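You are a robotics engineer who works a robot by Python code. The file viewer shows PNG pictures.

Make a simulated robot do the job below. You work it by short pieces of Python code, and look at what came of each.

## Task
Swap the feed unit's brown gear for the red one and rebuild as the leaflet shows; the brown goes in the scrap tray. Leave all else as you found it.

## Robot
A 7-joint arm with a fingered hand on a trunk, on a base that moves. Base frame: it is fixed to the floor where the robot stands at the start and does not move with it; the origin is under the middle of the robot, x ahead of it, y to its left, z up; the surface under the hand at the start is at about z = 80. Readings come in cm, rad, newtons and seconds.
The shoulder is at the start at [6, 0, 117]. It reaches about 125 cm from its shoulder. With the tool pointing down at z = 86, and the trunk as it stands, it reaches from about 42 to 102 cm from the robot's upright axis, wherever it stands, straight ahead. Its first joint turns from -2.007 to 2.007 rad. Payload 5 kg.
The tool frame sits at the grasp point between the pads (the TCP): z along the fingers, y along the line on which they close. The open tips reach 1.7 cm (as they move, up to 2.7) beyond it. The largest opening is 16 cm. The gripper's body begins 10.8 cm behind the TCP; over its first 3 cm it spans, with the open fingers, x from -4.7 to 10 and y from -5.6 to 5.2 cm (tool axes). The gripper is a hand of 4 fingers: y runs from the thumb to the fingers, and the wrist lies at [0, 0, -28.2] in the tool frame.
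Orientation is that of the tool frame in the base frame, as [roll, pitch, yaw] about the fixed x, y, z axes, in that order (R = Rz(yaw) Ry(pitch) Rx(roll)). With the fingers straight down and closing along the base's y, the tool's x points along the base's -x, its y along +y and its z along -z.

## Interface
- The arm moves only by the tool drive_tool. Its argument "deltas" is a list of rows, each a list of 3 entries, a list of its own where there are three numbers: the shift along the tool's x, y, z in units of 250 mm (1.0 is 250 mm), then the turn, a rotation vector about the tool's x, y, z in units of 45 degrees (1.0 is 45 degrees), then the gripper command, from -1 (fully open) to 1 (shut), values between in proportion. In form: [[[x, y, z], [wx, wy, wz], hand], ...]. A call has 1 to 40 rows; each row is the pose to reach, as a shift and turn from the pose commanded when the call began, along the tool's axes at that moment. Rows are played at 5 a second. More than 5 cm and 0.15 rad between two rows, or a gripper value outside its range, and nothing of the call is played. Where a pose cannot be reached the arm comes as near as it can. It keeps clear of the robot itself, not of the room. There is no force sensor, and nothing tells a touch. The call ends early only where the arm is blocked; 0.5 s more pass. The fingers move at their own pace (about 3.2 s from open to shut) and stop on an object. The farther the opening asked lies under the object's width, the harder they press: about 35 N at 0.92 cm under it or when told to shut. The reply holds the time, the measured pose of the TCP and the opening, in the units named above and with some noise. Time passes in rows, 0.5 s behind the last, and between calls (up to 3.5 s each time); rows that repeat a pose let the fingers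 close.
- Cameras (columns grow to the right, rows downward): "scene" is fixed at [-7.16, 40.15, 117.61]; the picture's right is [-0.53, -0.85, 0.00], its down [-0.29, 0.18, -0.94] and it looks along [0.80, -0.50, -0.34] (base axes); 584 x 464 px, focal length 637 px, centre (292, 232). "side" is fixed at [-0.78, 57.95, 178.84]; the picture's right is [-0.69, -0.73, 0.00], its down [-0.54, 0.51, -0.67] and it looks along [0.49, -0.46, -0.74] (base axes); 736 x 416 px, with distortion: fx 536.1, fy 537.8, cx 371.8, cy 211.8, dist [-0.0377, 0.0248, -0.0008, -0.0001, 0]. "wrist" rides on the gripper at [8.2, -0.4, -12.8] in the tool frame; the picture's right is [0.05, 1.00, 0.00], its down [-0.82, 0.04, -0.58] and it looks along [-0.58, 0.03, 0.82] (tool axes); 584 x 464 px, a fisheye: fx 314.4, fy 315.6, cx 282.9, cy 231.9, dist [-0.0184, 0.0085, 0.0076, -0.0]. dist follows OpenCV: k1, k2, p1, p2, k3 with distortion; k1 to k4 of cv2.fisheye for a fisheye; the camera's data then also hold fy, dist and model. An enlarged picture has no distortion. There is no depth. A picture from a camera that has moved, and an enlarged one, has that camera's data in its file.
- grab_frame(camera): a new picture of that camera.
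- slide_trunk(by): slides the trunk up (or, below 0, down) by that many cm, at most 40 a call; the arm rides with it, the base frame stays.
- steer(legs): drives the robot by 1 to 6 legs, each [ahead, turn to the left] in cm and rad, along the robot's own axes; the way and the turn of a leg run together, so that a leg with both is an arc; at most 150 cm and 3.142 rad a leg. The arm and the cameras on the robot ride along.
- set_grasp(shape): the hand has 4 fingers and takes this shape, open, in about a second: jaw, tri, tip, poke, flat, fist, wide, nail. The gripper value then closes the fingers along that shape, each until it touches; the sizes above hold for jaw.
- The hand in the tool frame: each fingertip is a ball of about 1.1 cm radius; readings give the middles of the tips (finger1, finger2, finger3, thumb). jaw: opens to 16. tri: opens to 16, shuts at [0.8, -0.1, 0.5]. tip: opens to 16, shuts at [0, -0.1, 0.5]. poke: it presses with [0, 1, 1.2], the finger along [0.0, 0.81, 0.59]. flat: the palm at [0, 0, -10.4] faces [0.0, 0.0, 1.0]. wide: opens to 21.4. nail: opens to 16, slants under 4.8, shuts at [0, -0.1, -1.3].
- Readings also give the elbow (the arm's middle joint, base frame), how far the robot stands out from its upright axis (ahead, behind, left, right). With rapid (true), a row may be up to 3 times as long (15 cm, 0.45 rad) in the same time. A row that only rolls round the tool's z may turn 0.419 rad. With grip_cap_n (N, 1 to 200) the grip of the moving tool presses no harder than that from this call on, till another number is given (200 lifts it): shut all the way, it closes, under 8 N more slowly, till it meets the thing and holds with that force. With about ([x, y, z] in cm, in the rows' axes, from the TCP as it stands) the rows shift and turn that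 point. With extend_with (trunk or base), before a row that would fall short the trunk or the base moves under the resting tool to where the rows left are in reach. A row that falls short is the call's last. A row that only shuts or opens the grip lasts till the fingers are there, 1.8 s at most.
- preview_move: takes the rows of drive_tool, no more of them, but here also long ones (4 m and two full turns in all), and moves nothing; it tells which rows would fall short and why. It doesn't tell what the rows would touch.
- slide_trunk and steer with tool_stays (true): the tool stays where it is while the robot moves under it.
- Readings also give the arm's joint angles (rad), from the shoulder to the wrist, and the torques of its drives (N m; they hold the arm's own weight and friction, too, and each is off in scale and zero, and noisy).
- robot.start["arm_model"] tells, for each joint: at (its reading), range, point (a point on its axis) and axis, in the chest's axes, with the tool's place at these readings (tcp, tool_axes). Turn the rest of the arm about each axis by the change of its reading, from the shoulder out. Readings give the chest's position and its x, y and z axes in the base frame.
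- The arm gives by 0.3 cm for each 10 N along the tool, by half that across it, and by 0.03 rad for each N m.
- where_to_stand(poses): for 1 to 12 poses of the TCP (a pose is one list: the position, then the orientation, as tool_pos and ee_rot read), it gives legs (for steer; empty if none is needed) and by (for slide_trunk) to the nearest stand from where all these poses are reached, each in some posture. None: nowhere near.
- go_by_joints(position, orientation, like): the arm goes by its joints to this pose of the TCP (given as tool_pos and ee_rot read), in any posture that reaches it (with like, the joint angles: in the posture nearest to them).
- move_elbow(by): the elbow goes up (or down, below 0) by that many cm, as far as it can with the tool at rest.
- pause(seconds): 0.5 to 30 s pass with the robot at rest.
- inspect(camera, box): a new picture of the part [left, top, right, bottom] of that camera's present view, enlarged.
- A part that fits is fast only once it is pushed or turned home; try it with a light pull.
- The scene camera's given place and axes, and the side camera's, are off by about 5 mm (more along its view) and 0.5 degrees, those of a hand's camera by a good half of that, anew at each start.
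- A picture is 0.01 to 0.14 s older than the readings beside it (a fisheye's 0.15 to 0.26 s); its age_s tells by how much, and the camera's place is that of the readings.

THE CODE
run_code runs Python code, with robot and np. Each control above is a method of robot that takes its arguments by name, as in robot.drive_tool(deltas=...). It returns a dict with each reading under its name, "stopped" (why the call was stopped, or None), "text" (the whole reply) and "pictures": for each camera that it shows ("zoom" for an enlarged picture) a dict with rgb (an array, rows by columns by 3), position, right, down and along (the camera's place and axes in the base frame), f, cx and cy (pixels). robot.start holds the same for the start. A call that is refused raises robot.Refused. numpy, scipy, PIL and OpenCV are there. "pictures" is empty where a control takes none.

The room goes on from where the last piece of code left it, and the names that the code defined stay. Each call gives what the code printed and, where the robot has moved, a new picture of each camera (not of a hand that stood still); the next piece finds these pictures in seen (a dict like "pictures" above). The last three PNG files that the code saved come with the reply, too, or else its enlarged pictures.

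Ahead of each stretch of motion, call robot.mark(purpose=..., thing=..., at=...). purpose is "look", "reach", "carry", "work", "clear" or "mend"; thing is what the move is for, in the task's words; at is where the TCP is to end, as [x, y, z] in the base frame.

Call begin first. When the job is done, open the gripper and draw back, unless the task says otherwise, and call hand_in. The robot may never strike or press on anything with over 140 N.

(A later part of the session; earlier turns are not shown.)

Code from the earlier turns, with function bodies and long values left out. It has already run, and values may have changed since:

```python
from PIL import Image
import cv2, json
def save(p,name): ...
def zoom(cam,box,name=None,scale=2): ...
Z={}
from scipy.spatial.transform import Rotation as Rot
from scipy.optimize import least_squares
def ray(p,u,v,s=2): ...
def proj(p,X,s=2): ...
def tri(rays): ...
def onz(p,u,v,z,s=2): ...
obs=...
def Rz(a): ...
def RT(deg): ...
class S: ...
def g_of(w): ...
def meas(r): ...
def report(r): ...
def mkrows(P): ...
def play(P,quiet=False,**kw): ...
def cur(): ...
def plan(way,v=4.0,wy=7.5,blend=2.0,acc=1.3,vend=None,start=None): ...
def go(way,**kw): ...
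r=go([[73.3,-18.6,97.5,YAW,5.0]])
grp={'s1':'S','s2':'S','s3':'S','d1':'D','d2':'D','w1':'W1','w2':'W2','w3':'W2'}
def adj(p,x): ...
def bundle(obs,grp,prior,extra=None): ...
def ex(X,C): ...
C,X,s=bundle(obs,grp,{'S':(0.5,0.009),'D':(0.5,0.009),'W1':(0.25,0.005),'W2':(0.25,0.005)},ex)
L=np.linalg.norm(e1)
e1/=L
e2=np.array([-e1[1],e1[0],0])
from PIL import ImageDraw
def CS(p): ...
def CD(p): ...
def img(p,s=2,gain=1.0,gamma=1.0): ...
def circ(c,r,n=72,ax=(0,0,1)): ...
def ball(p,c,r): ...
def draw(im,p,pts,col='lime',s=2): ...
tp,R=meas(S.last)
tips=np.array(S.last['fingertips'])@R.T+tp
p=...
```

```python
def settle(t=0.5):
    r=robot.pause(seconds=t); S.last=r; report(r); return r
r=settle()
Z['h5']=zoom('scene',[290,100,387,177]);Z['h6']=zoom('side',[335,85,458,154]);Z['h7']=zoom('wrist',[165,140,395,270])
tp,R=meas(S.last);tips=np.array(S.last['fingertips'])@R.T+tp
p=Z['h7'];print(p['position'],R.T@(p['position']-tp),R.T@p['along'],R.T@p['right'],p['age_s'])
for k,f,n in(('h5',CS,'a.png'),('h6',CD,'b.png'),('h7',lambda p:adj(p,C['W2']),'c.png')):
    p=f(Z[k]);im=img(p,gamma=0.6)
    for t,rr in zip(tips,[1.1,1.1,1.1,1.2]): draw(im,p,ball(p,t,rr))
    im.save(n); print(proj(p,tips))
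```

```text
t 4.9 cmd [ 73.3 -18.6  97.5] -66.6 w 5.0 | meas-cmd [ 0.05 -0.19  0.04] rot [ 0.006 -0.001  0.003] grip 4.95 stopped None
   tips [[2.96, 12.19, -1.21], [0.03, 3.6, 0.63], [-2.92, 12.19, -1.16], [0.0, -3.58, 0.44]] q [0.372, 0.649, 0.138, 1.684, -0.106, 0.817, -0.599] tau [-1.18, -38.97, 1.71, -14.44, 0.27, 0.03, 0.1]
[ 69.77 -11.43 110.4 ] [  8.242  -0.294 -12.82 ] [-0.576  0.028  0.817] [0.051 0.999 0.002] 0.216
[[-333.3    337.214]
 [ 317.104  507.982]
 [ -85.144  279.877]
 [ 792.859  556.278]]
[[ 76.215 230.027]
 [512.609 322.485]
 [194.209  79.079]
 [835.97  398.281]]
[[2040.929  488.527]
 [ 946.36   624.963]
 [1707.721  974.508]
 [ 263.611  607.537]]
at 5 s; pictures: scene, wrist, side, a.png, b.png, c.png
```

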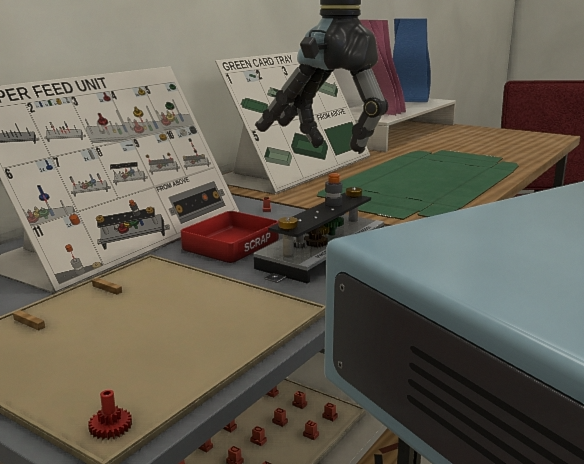

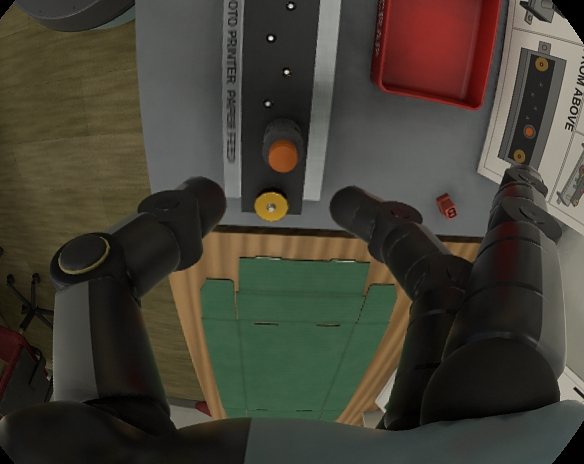

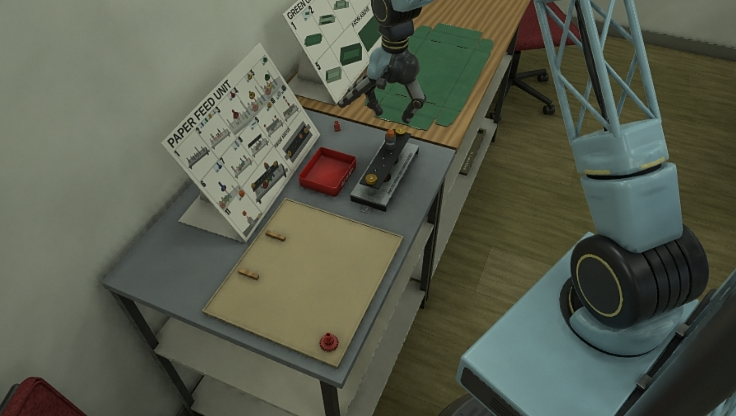

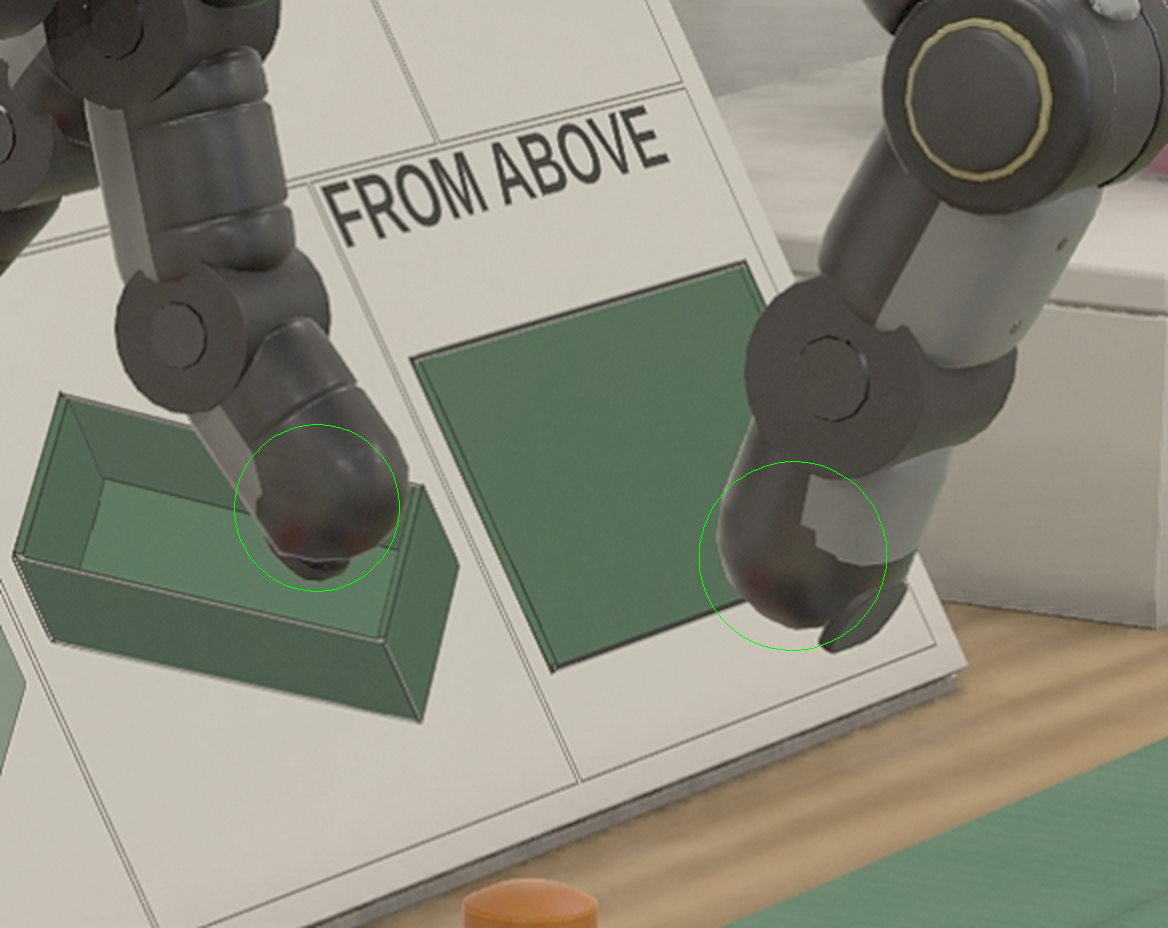

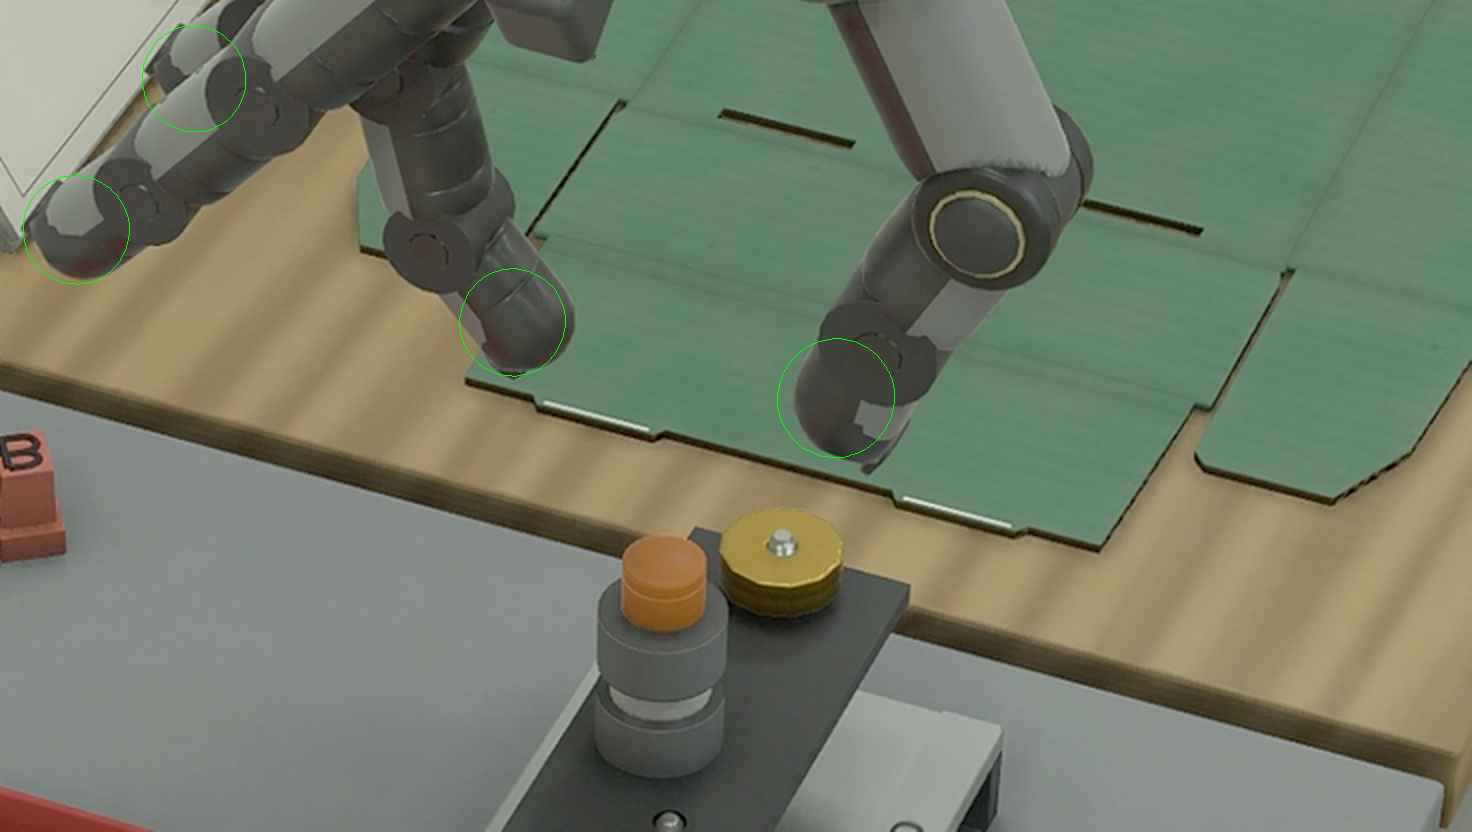

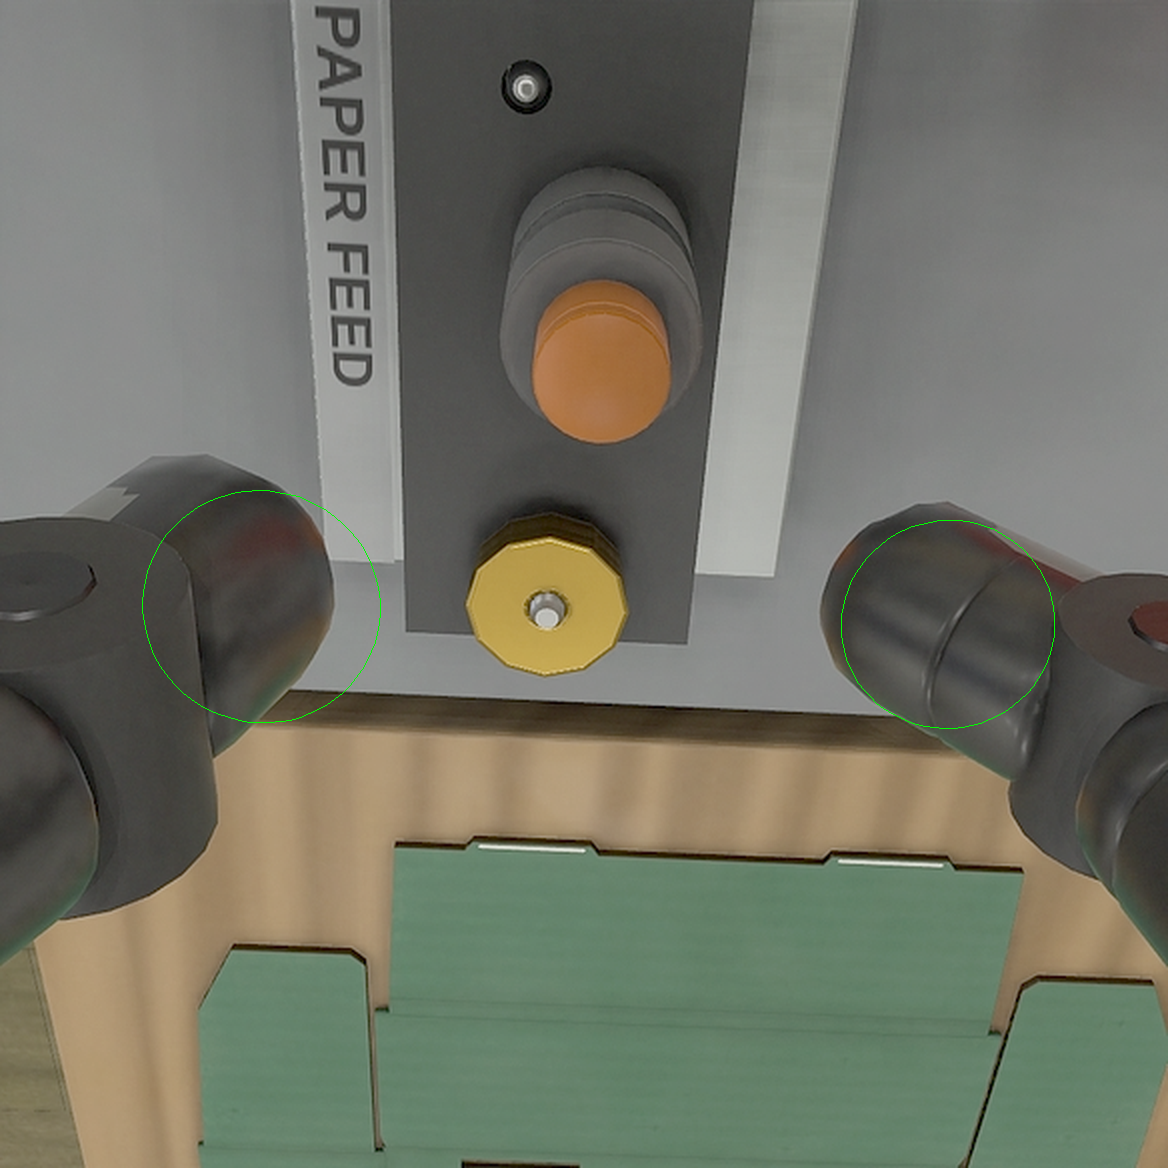

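```python
Z['w2']=zoom('wrist',[215,0,345,125],'a.png');
Z['w3']=zoom('wrist',[215,110,345,235],'b.png');
def blob(p,u,v,rad=14,s=2):
    a=np.asarray(p['rgb']).astype(float).mean(2);a=cv2.resize(a,None,fx=s,fy=s,interpolation=cv2.INTER_CUBIC)
    for it in range(3):
        yy,xx=np.mgrid[:a.shape[0],:a.shape[1]];m=(xx+.5-u)**2+(yy+.5-v)**2<rad**2
        w=np.clip(a-np.percentile(a[m],40),0,None)*m;u=((xx+.5)*w).sum()/w.sum();v=((yy+.5)*w).sum()/w.sum()
    return round(u,1),round(v,1)
print([blob(Z['w2'],u+9,v-7,30) for u,v in[(660,119),(510,457),(627,763),(498,1017)]])
```

```text
[(np.float64(671.2), np.float64(109.9)), (np.float64(519.6), np.float64(448.5)), (np.float64(635.8), np.float64(755.9)), (np.float64(505.2), np.float64(1009.5))]
at 5 s; pictures: a.png, b.png
```

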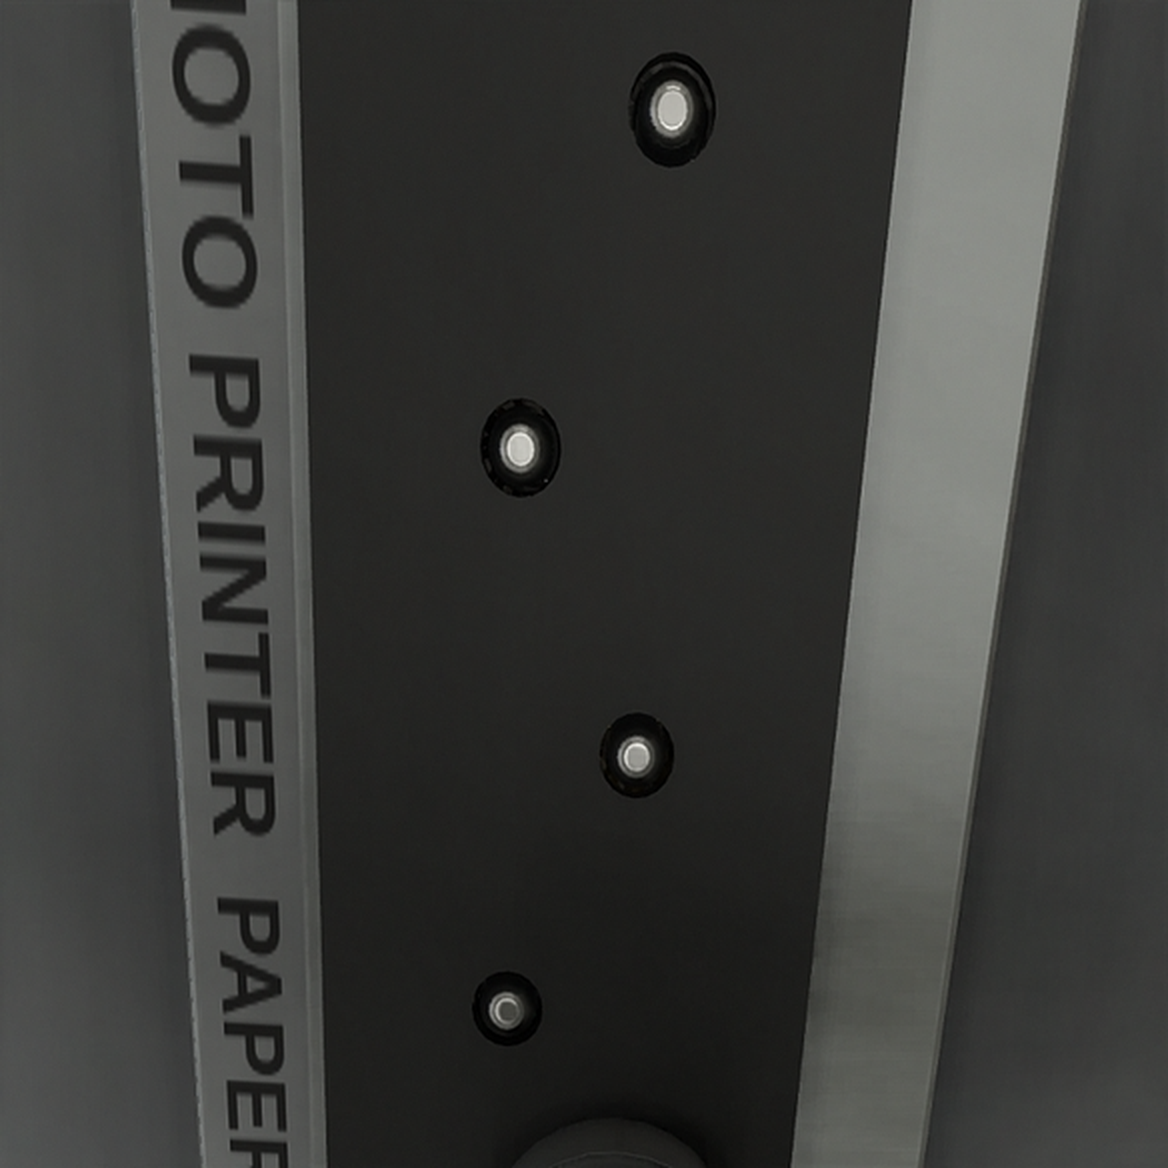

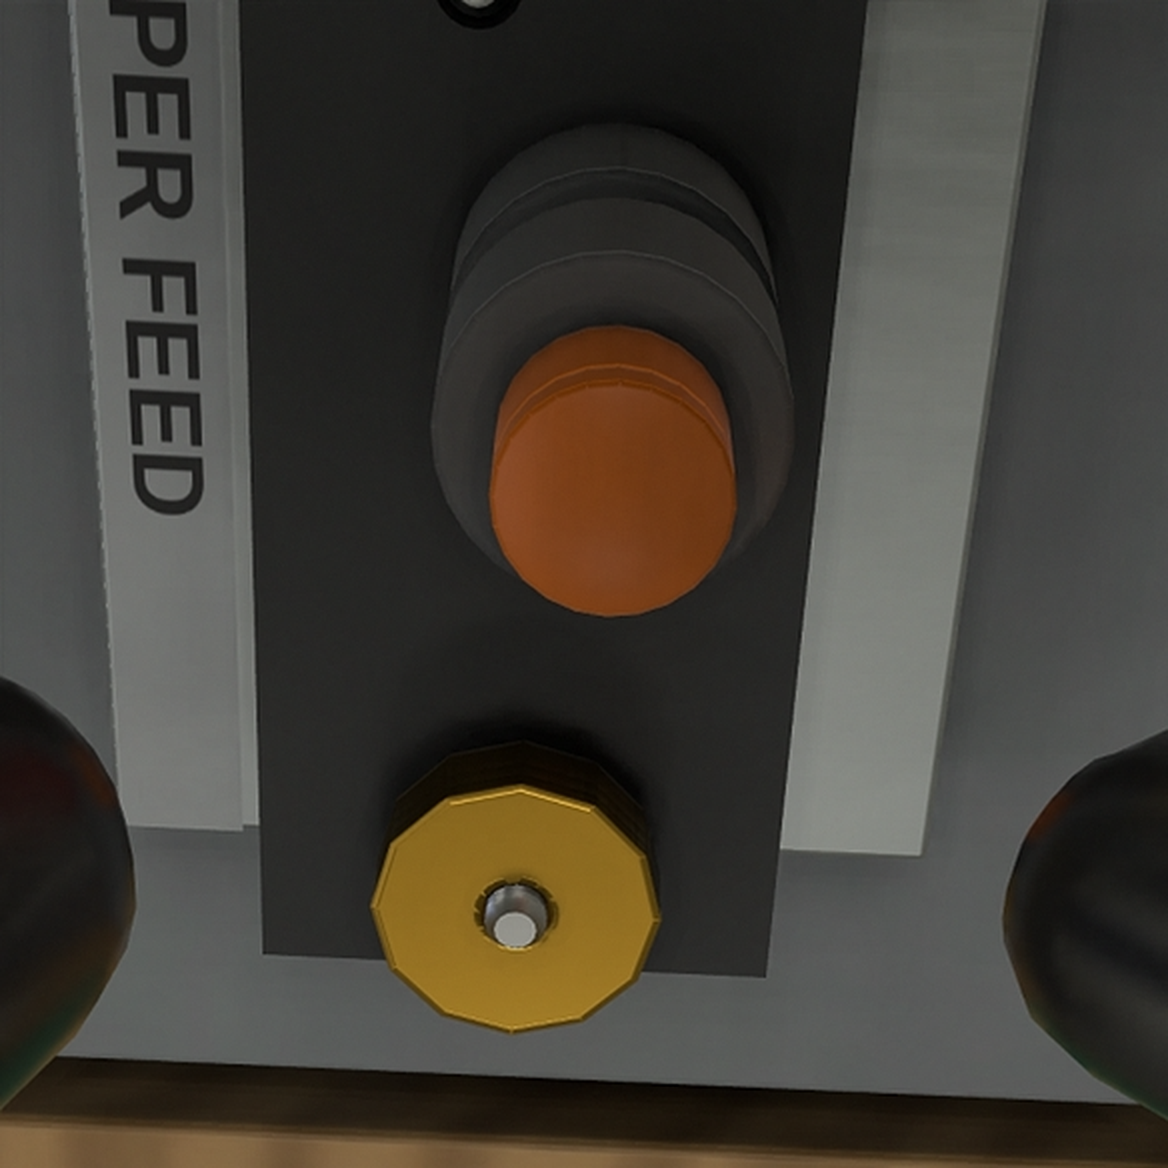

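```python
def setobs(n,c,u,v): obs[n]=[o for o in obs.get(n,[]) if o[0]!=c]+[(c,u,v)]
for n,u,v in[('white',671.5,110),('brown',520,448.5),('yellow',636,756),('green',506,1010.5)]: setobs(n,'w2',u,v)
for n,u,v in[('nutR',515,929),('pRn',263,953),('pRf',767,977),('bRf',922,855)]: setobs(n,'w3',u,v)
grp.update({'h5':'S','h6':'D','h7':'W2'})
C,X,s=bundle(obs,grp,{'S':(0.5,0.009),'D':(0.5,0.009),'W1':(0.5,0.005),'W2':(0.1,0.004)},ex)
for g in C: print(g,C[g][:3],np.degrees(C[g][3:]))
cams={c:adj(Z[c],C[grp[c]]) for c in grp}
tp,R=meas(S.last)
for n,o in {'f2':[('h5',328,480),('h6',522,320),('h7',927,610)],'th':[('h5',810,538),('h6',852,400),('h7',216,585)],
            'thhub':[('h5',833,378),('h6',880,349),('h7',28,583)],'f2hub':[('h5',180,336),('h6',428,247)],'ring':[('h5',978,99),('h6',977,234)]}.items():
    P,e=tri([ray(cams[c],u,v) for c,u,v in o]);print(n,R.T@(P-tp),np.array(e))
print(S.last['fingertips'])
e1=X['nutR']-X['nutL'];L=np.linalg.norm(e1);e1/=L;e2=np.array([-e1[1],e1[0],0]);print(L,np.degrees(np.arctan2(e1[1],e1[0])))
for n in X: print(n,X[n],np.round([(X[n]-X['nutL'])@e1,(X[n]-X['nutL'])@e2,X[n][2]],3))
P,e=tri([ray(cams['s2'],531,125),ray(cams['w3'],613,499),ray(cams['w1'],391,846),ray(cams['d1'],762,103)]);print('cap rim',P,e,(P-X['nutL'])@e1,(P-X['nutL'])@e2)
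# heights of the stack from the near edges in the scene picture
def zof(p,c,rad,v):
    zs=np.linspace(c[2]-12,c[2]+4,1601);vs=[proj(p,circ([c[0],c[1],z],rad,36))[:,1].max() for z in zs]
    return float(np.interp(-v,-np.array(vs),zs))
p=cams['s2'];k=((P-p['position'])@p['along'])/p['f']/2
print('diam roller',209*k,'spacer',166*k,'cap',134*k)
for n,rad,v in[('roll1 bot',1.4,499),('roll1 top',1.4,402),('spacer bot',1.1,394),('roll2 bot',1.4,344),('roll2 top',1.4,246),('cap bot',.9,223),('cap rim',.9,139)]: print(n,zof(p,P,rad,v))
Q=X['nutR'];k=((Q-p['position'])@p['along'])/p['f']/2;print('nut d',199*k,zof(p,Q,1.42,385),zof(p,Q,1.42,322))
```

```text
S [0.397 0.103 0.004] [ 0.089 -0.33  -0.185]
D [-0.263 -0.013  0.056] [ 0.289 -0.088  0.077]
W1 [0.151 0.75  0.127] [-0.075  0.129  0.16 ]
W2 [-0.009 -0.021 -0.007] [-0.002  0.039 -0.039]
f2 [0.753 3.385 0.037] [0.006 0.033 0.03 ]
th [ 0.672 -3.811 -0.013] [0.01  0.027 0.02 ]
thhub [ 1.932 -4.729 -2.367] [0.019 0.092 0.075]
f2hub [ 1.565  5.196 -1.816] [0.009 0.009]
ring [ 2.191 -6.7   -5.991] [0. 0.]
[[2.96, 12.19, -1.21], [0.03, 3.6, 0.63], [-2.92, 12.19, -1.16], [0.0, -3.58, 0.44]]
19.34427449027312 -66.64990694094143
nutL [67.012 -5.519 88.98 ] [ 0.    0.   88.98]
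white [69.153 -8.926 87.504] [ 3.976  0.615 87.504]
brown [ 68.994 -11.651  87.506] [ 6.415 -0.611 87.506]
yellow [ 71.085 -13.403  87.509] [ 8.853  0.615 87.509]
green [ 70.922 -16.135  87.501] [11.296 -0.618 87.501]
nutR [ 74.679 -23.279  88.978] [19.344 -0.    88.978]
pLn [64.087 -5.263 87.41 ] [-1.395 -2.584 87.41 ]
pLf [68.81  -3.214 87.409] [-1.404  2.564 87.409]
pRn [ 72.866 -25.56   87.41 ] [20.72  -2.569 87.41 ]
pRf [ 77.607 -23.521  87.41 ] [20.727  2.592 87.41 ]
bLn [61.785 -5.379 83.196] [-2.201 -4.744 83.196]
bLf [70.461 -1.62  83.196] [-2.213  4.711 83.196]
bRn [ 71.339 -27.276  83.198] [21.691 -4.65  83.198]
bRf [ 79.875 -23.424  83.198] [21.538  4.713 83.198]
red [43.584 28.226 85.007] [-40.267  -8.134  85.007]
cap rim [ 73.038 -17.914  92.234] [np.float64(0.01793038022787331), np.float64(0.011432905232736976), np.float64(0.004390555861705526), np.float64(0.02918048275868498)] 13.767890457681059 0.6198341750131019
diam roller 2.7594240613100016 spacer 2.1916956659208626 cap 1.7692001158638289
roll1 bot 87.48242768527422
roll1 top 88.81979599786358
spacer bot 88.84123095939873
roll2 bot 89.61385551440739
roll2 top 90.94612053232166
cap bot 91.12180758433293
cap rim 92.25789233528775
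nut d 2.759361524194159 87.79384428262986 88.69234727355156
at 5 s; pictures: none, as the robot has not moved
```

```python
def orth(M):
    u,_,vt=np.linalg.svd(M);return u@vt
tp,R=meas(S.last);p=Z['w2']
M0p=np.array([8.2,-0.35,-12.8]);M0R=orth(R.T@np.c_[p['right'],p['down'],p['along']])
POSE={'W1':meas(robot.start),'W2':meas(S.last)}
def wcam(p,pose,m,d=np.zeros(6)):
    tp,R=pose;R=Rot.from_rotvec(d[3:]).as_matrix()@R;tp=tp+d[:3]
    q=dict(p);A=R@Rot.from_rotvec(m[3:]).as_matrix()@M0R
    q['position']=tp+R@(M0p+m[:3]);q['right'],q['down'],q['along']=A.T;return q
obs['f2']=[('h5',328,480),('h6',522,320),('h7',927,610)];obs['th']=[('h5',810,538),('h6',852,400),('h7',216,585)]
TIPS=[('f2','W2',[0,3.55,0.6]),('th','W2',[0,-3.6,0.42])]
obs['caprim']=[('s2',531,125),('w3',613,499),('w1',391,846),('d1',762,103)]
LEVEL=[('nutL','nutR'),('white','green'),('brown','yellow'),('white','brown'),('pLn','pLf'),('pLn','pRn'),('pRn','pRf'),('bLn','bLf'),('bLn','bRn'),('bRn','bRf')]
def bundle2(sp=0.08,sr=0.002,verbose=True):
    global C,X,cams,e1,e2
    G=['S','D','M']+list(POSE);names=list(obs)
    def mk(C): return {c:(adj(Z[c],C[g]) if g in'SD' else wcam(Z[c],POSE[g],C['M'],C[g])) for c,g in grp.items()}
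    c0=mk({g:C.get(g,np.zeros(6)) if g in('S','D','M') else np.zeros(6) for g in G})
    X0=np.array([X[n] if n in X else tri([ray(c0[c],u,v) for c,u,v in obs[n]])[0] for n in names])
    def f(x):
        C={g:x[6*i:6*i+6] for i,g in enumerate(G)};X=dict(zip(names,x[6*len(G):].reshape(-1,3)));res=[];cm=mk(C)
        for n in names:
            for c,u,v in obs[n]: res+=list((proj(cm[c],X[n])-[u,v])/(5 if n in('f2','th') else 1.2))
        for g in G:
            a,b={'S':(0.5,.009),'D':(0.5,.009),'M':(0.5,.006)}.get(g,(sp,sr));res+=list(C[g][:3]/a)+list(C[g][3:]/b)
        res+=[(X[a][2]-X[b][2])/0.01 for a,b in LEVEL]
        for n,g,t in TIPS:
            tp,R=POSE[g];R=Rot.from_rotvec(C[g][3:]).as_matrix()@R;res+=list((R.T@(X[n]-tp-C[g][:3])-t)/[0.08,0.1,0.2])
        return np.array(res)
    s=least_squares(f,np.r_[np.zeros(6*len(G)),X0.ravel()],loss='soft_l1')
    C={g:s.x[6*i:6*i+6] for i,g in enumerate(G)};X=dict(zip(names,s.x[6*len(G):].reshape(-1,3)));cams=mk(C)
    e1=X['nutR']-X['nutL'];e1[2]=0;L=np.linalg.norm(e1);e1/=L;e2=np.array([-e1[1],e1[0],0])
    if verbose:
        print('cost',s.cost,'L',L,np.degrees(np.arctan2(e1[1],e1[0])))
        for g in C: print(g,C[g][:3],np.degrees(C[g][3:]))
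        for n in X: print(n,X[n],np.round([(X[n]-X['nutL'])@e1,(X[n]-X['nutL'])@e2],3),'maxres',round(max(np.abs(proj(cams[c],X[n])-[u,v]).max() for c,u,v in obs[n]),1))
bundle2()
for n,g,t in TIPS: print(n,POSE[g][1].T@(X[n]-POSE[g][0]))
```

```text
cost 14.882006843065666 L 19.490028961065075 -66.6444694704739
S [ 0.298  0.005 -0.32 ] [ 0.058 -0.293 -0.225]
D [-0.369  0.019 -0.008] [ 0.247 -0.112  0.047]
M [-0.618  0.165  0.292] [ 0.076  0.094 -0.034]
W1 [ 0.033 -0.025  0.043] [0.001 0.014 0.058]
W2 [-0.032  0.024 -0.034] [-0.005  0.009 -0.048]
nutL [67.318 -5.969 88.452] [0. 0.] maxres 1.9
white [69.465 -9.395 86.973] [3.997 0.613] maxres 1.0
brown [ 69.307 -12.142  86.975] [ 6.456 -0.621] maxres 0.6
yellow [ 71.415 -13.908  86.977] [8.913 0.614] maxres 0.5
green [ 71.252 -16.661  86.967] [11.376 -0.627] maxres 0.8
nutR [ 75.044 -23.862  88.449] [19.49 -0.  ] maxres 1.7
pLn [64.376 -5.712 86.875] [-1.402 -2.598] maxres 0.6
pLf [69.128 -3.653 86.873] [-1.409  2.58 ] maxres 1.1
pRn [ 73.214 -26.157  86.875] [20.871 -2.59 ] maxres 1.3
pRf [ 77.99  -24.099  86.874] [20.876  2.611] maxres 1.2
bLn [62.065 -5.834 82.631] [-2.206 -4.769] maxres 0.7
bLf [70.792 -2.056 82.631] [-2.215  4.741] maxres 0.5
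bRn [ 71.677 -27.889  82.635] [21.853 -4.688] maxres 0.8
bRf [ 80.268 -23.994  82.635] [21.683  4.744] maxres 1.6
red [43.746 28.005 84.47 ] [-40.534  -8.172] maxres 0.4
f2 [ 76.562 -17.327  97.01 ] [14.092  3.984] maxres 2.1
th [ 69.937 -20.245  97.075] [14.145 -3.255] maxres 2.2
caprim [ 73.387 -18.457  91.714] [13.871  0.621] maxres 1.2
f2 [0.055 3.527 0.543]
th [ 0.028 -3.712  0.452]
at 5 s; pictures: none, as the robot has not moved
```

```python
O=X['nutL'].copy();O[2]=0;E1=e1.copy();E2=e2.copy();YAW=float(np.degrees(np.arctan2(E1[1],E1[0])))
def U(u,v,z): return O+u*E1+v*E2+np.array([0,0,z])
def toU(P): P=np.asarray(P)-O;return np.stack([P@E1,P@E2,P[...,2]],-1)
PINCH=np.array([0.03,-0.06,0.5])
def tcp_for(P,yaw=None,off=None):
    return np.asarray(P,float)-RT(YAW if yaw is None else yaw)@(PINCH if off is None else np.asarray(off))
def err(): return meas(S.last)[0]-S.p
def wz(box,name=None,**k):
    p=robot.inspect(camera='wrist',box=box)['pictures']['zoom'];q=wcam(p,meas(S.last),C['M'])
    if name: img(q,**k).save(name)
    return q
def fz(cam,P,half=None,name=None,**k):
    full=robot.start['pictures'][cam];f=CS if cam=='scene' else CD
    u,v=proj(f(full),P,1);hw,hh=(48.5,38.5) if cam=='scene' else (61,34.5)
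    if half: hh*=half/hw;hw=half
    H,W=full['rgb'].shape[:2];u=np.clip(u,hw,W-hw);v=np.clip(v,hh,H-hh)
    q=f(robot.inspect(camera=cam,box=[int(u-hw),int(v-hh),int(u-hw)+int(2*hw),int(v-hh)+int(2*hh)])['pictures']['zoom'])
    if name: img(q,**k).save(name)
    return q
BLUE=X['caprim'].copy()
T=tcp_for([BLUE[0],BLUE[1],91.5]);print(T)
c=T-err()
robot.mark(purpose='reach',thing='orange cap',at=T.tolist())
r=go([[c[0],c[1],94.5,YAW,3.4],[*c,YAW,3.2]],v=2.5,vend=0.5)
r=settle();print('pinch',toU(meas(r)[0]+meas(r)[1]@PINCH),toU(BLUE))
q=wz([215,130,345,260]);im=img(q,gamma=0.7);draw(im,q,circ(BLUE,0.9));im.save('a.png')
fz('scene',BLUE,name='b.png',gamma=0.7);
```

```text
[ 73.454 -18.461  92.   ]
t 6.6 cmd [ 73.404 -18.271  91.96 ] -66.64 w 3.2 | meas-cmd [ 0.066 -0.039 -0.02 ] rot [ 0.006 -0.001  0.004] grip 3.11 stopped None
   tips [[3.01, 12.38, -1.41], [-0.02, 2.62, 0.63], [-2.99, 12.48, -1.36], [-0.05, -2.88, 0.4]] q [0.358, 0.723, 0.126, 1.696, -0.117, 0.73, -0.585] tau [-0.69, -41.14, 1.54, -13.95, 0.2, -0.15, 0.18]
t 7.1 cmd [ 73.404 -18.271  91.96 ] -66.64 w 3.2 | meas-cmd [ 0.066 -0.059  0.   ] rot [ 0.006 -0.001  0.004] grip 3.18 stopped None
   tips [[3.03, 12.51, -1.52], [0.04, 2.7, 0.58], [-2.99, 12.58, -1.45], [-0.03, -2.89, 0.36]] q [0.358, 0.723, 0.126, 1.698, -0.117, 0.73, -0.585] tau [-1.78, -40.65, 2.53, -13.95, 0.2, 0.04, 0.08]
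pinch [13.755  0.69  91.46 ] [13.871  0.621 91.714]
at 7 s; pictures: scene, wrist, side, a.png, b.png
```

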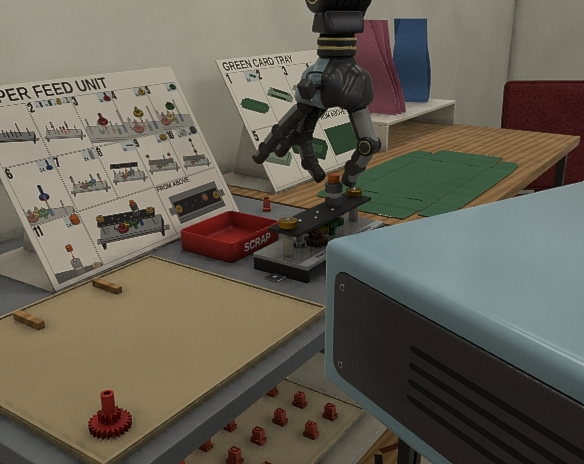

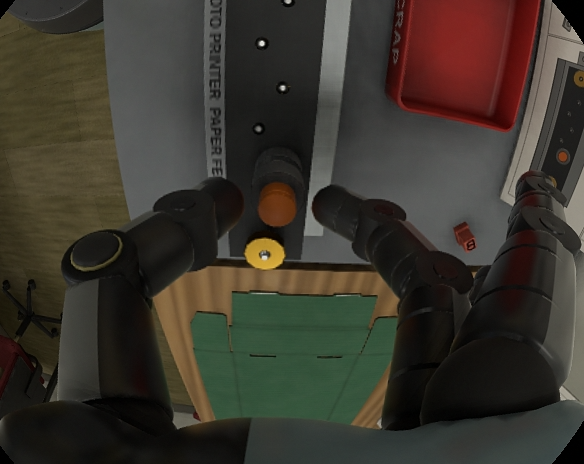

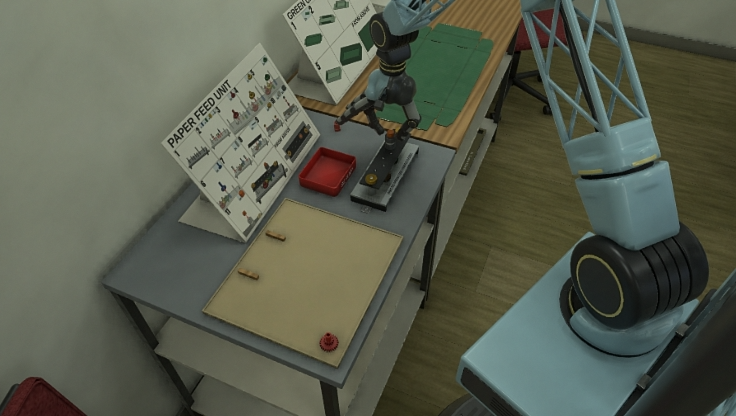

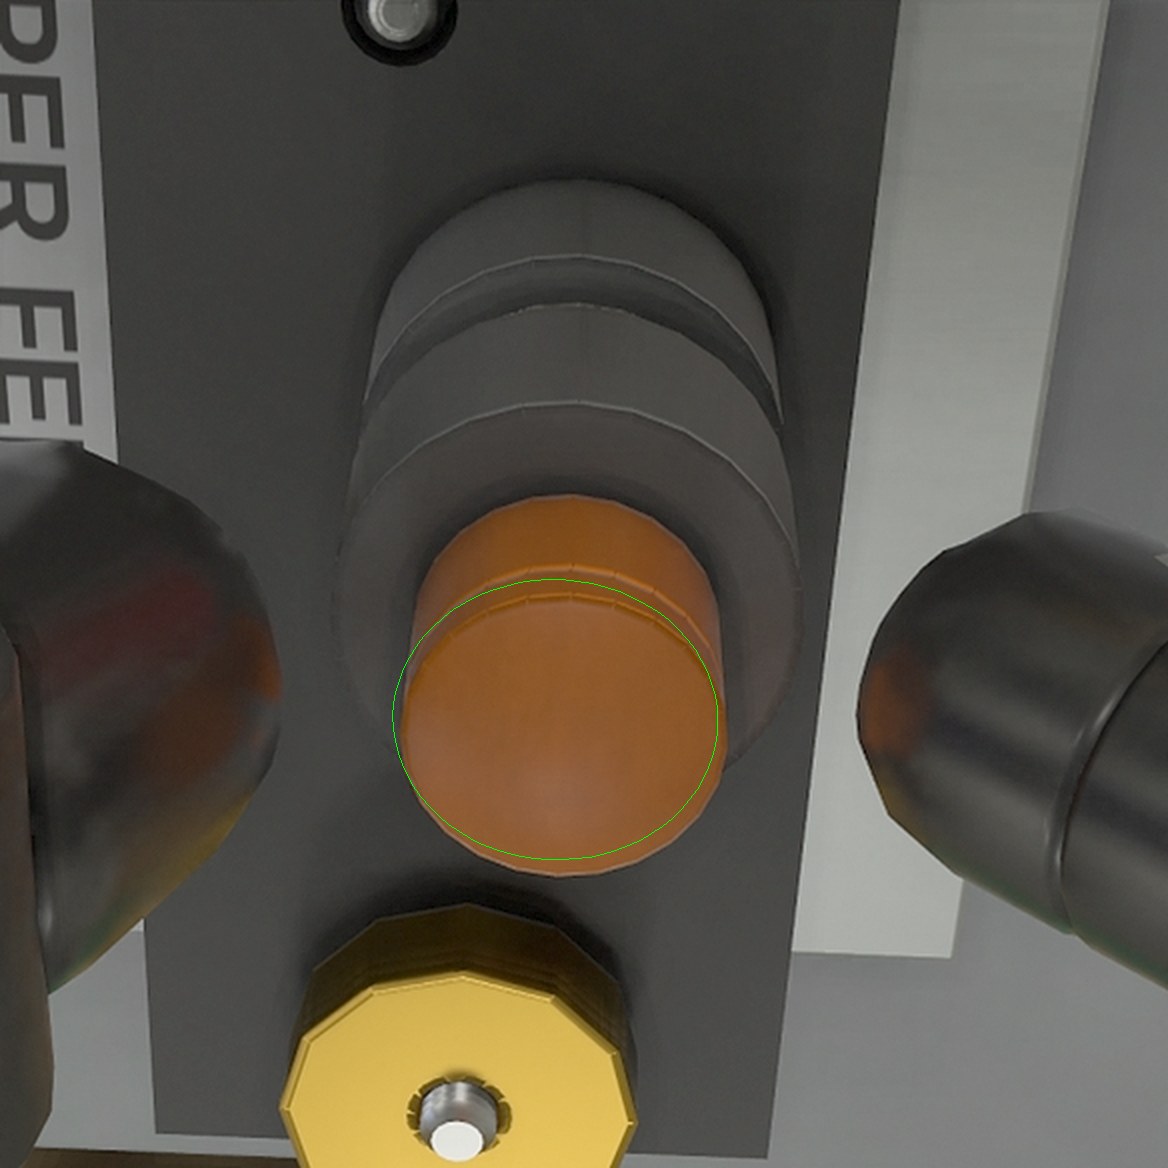

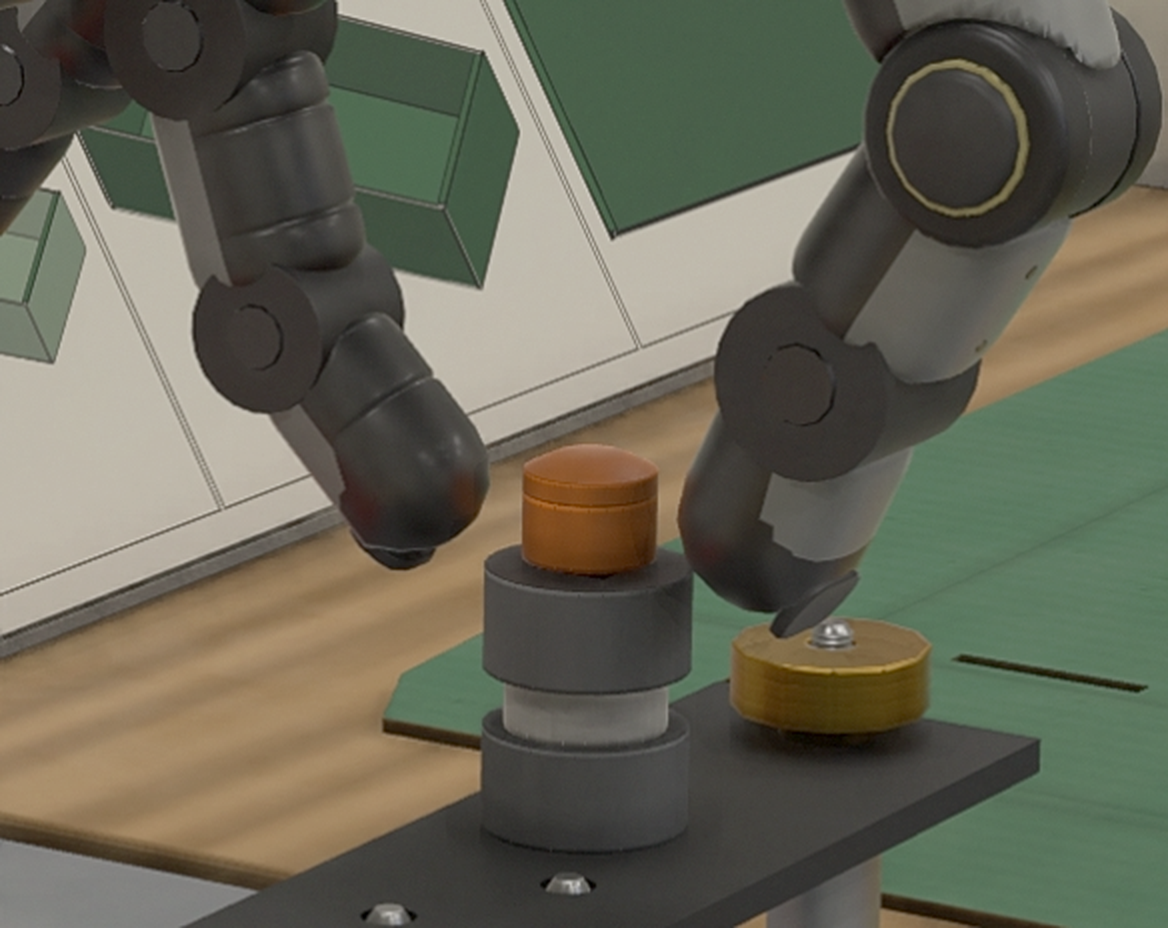

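```python
from scipy.ndimage import map_coordinates, gaussian_filter
def edgefit(q,model,x0,search=(14,7,4),sig=0.8,minstr=0.0,prior=None,gamma=0.6,ret=False):
    """model(x)-> list of 3D polylines; fit x to picture edges (1x pixels)"""
    a=(np.asarray(q['rgb']).astype(float)/255)**gamma;a=np.stack([gaussian_filter(a[...,i],sig) for i in range(3)],-1)
    H,W=a.shape[:2];x=np.array(x0,float)
    def pn(x):
        P=[];N=[]
        for c in model(x):
            uv=proj(q,c,1);t=np.gradient(uv,axis=0);t/=np.linalg.norm(t,axis=1)[:,None]+1e-9;P.append(uv);N.append(np.c_[t[:,1],-t[:,0]])
        return np.vstack(P),np.vstack(N)
    for sr in search:
        P,N=pn(x);ds=np.arange(-sr,sr+.01,0.25);Sx=P[:,None,:]+N[:,None,:]*ds[None,:,None]-0.5
        val=np.stack([map_coordinates(a[...,i],[Sx[...,1],Sx[...,0]],order=1,mode='nearest') for i in range(3)],-1)
        g=np.linalg.norm(np.gradient(val,axis=1),axis=2)*np.exp(-0.5*(ds/sr)**2);k=g.argmax(1);st=g.max(1)
        ok=(P[:,0]>2)&(P[:,0]<W-2)&(P[:,1]>2)&(P[:,1]<H-2)&(k>0)&(k<len(ds)-1)&(st>minstr)
        E=P+N*ds[k][:,None]
        def f(y):
            r=((pn(y)[0]-E)*N).sum(1)[ok]
            return r if prior is None else np.r_[r,(y-x0)/np.array(prior)]
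        s=least_squares(f,x,loss='cauchy',f_scale=max(0.6,sr/6));x=s.x
    r=np.abs(s.fun[:ok.sum()]);return x,float(np.median(r)),float((r<1).mean())
def arc(c,r,a0=0,a1=360,n=60):
    t=np.radians(np.linspace(a0,a1,n))[:,None];return np.array(c)+r*(np.cos(t)*E1+np.sin(t)*E2)
def pinch(): p,R=meas(S.last);return p+R@PINCH
x,m,fr=edgefit(q,lambda x:[arc(U(x[0],x[1],91.714),x[2])],[13.97,0.67,0.9]);print(x,m,fr,toU(pinch()))
d=U(x[0],x[1],0)-pinch();d[2]=0;d-=0.03*E1;print(d)
c=S.p+d
robot.mark(purpose='reach',thing='orange cap',at=(c+err()).tolist())
r=play([[*c,YAW,2.6],[*c,YAW,1.8],[*c,YAW,0],[*c,YAW,0]],grip_cap_n=20)
r=settle()
q=wz([215,130,345,260],'a.png',gamma=0.7);fz('scene',BLUE,name='b.png',gamma=0.7)
print(edgefit(q,lambda x:[arc(U(x[0],x[1],91.714),x[2])],[*toU(pinch())[:2],0.9]),toU(pinch()))
```

```text
[13.975  0.673  0.909] 0.2286611169506103 0.8833333333333333 [13.755  0.69  91.46 ]
[ 0.06  -0.181  0.   ]
t 9.1 cmd [ 73.464 -18.452  91.96 ] -66.64 w 0.0 | meas-cmd [-0.004  0.072  0.   ] rot [ 0.007 -0.003  0.004] grip 1.74 stopped None
   tips [[2.97, 10.57, -0.03], [-0.04, 1.64, 0.51], [-3.0, 10.48, -0.05], [-0.08, -1.85, 0.29]] q [0.361, 0.724, 0.127, 1.695, -0.117, 0.731, -0.588] tau [-2.64, -39.93, 2.45, -12.56, 0.34, 0.33, 0.03]
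t 9.6 cmd [ 73.464 -18.452  91.96 ] -66.64 w 0.0 | meas-cmd [-0.004  0.072  0.   ] rot [ 0.007 -0.003  0.004] grip 1.74 stopped None
   tips [[3.05, 9.71, 0.36], [-0.04, 1.64, 0.51], [-3.03, 9.67, 0.36], [-0.08, -1.85, 0.29]] q [0.361, 0.724, 0.127, 1.695, -0.117, 0.731, -0.588] tau [-2.14, -39.81, 0.93, -11.91, 0.37, 0.16, 0.1]
(array([13.817,  0.643,  0.899]), 0.7558223598491067, 0.5833333333333334) [13.797  0.662 91.46 ]
at 10 s; pictures: scene, wrist, side, a.png, b.png
```

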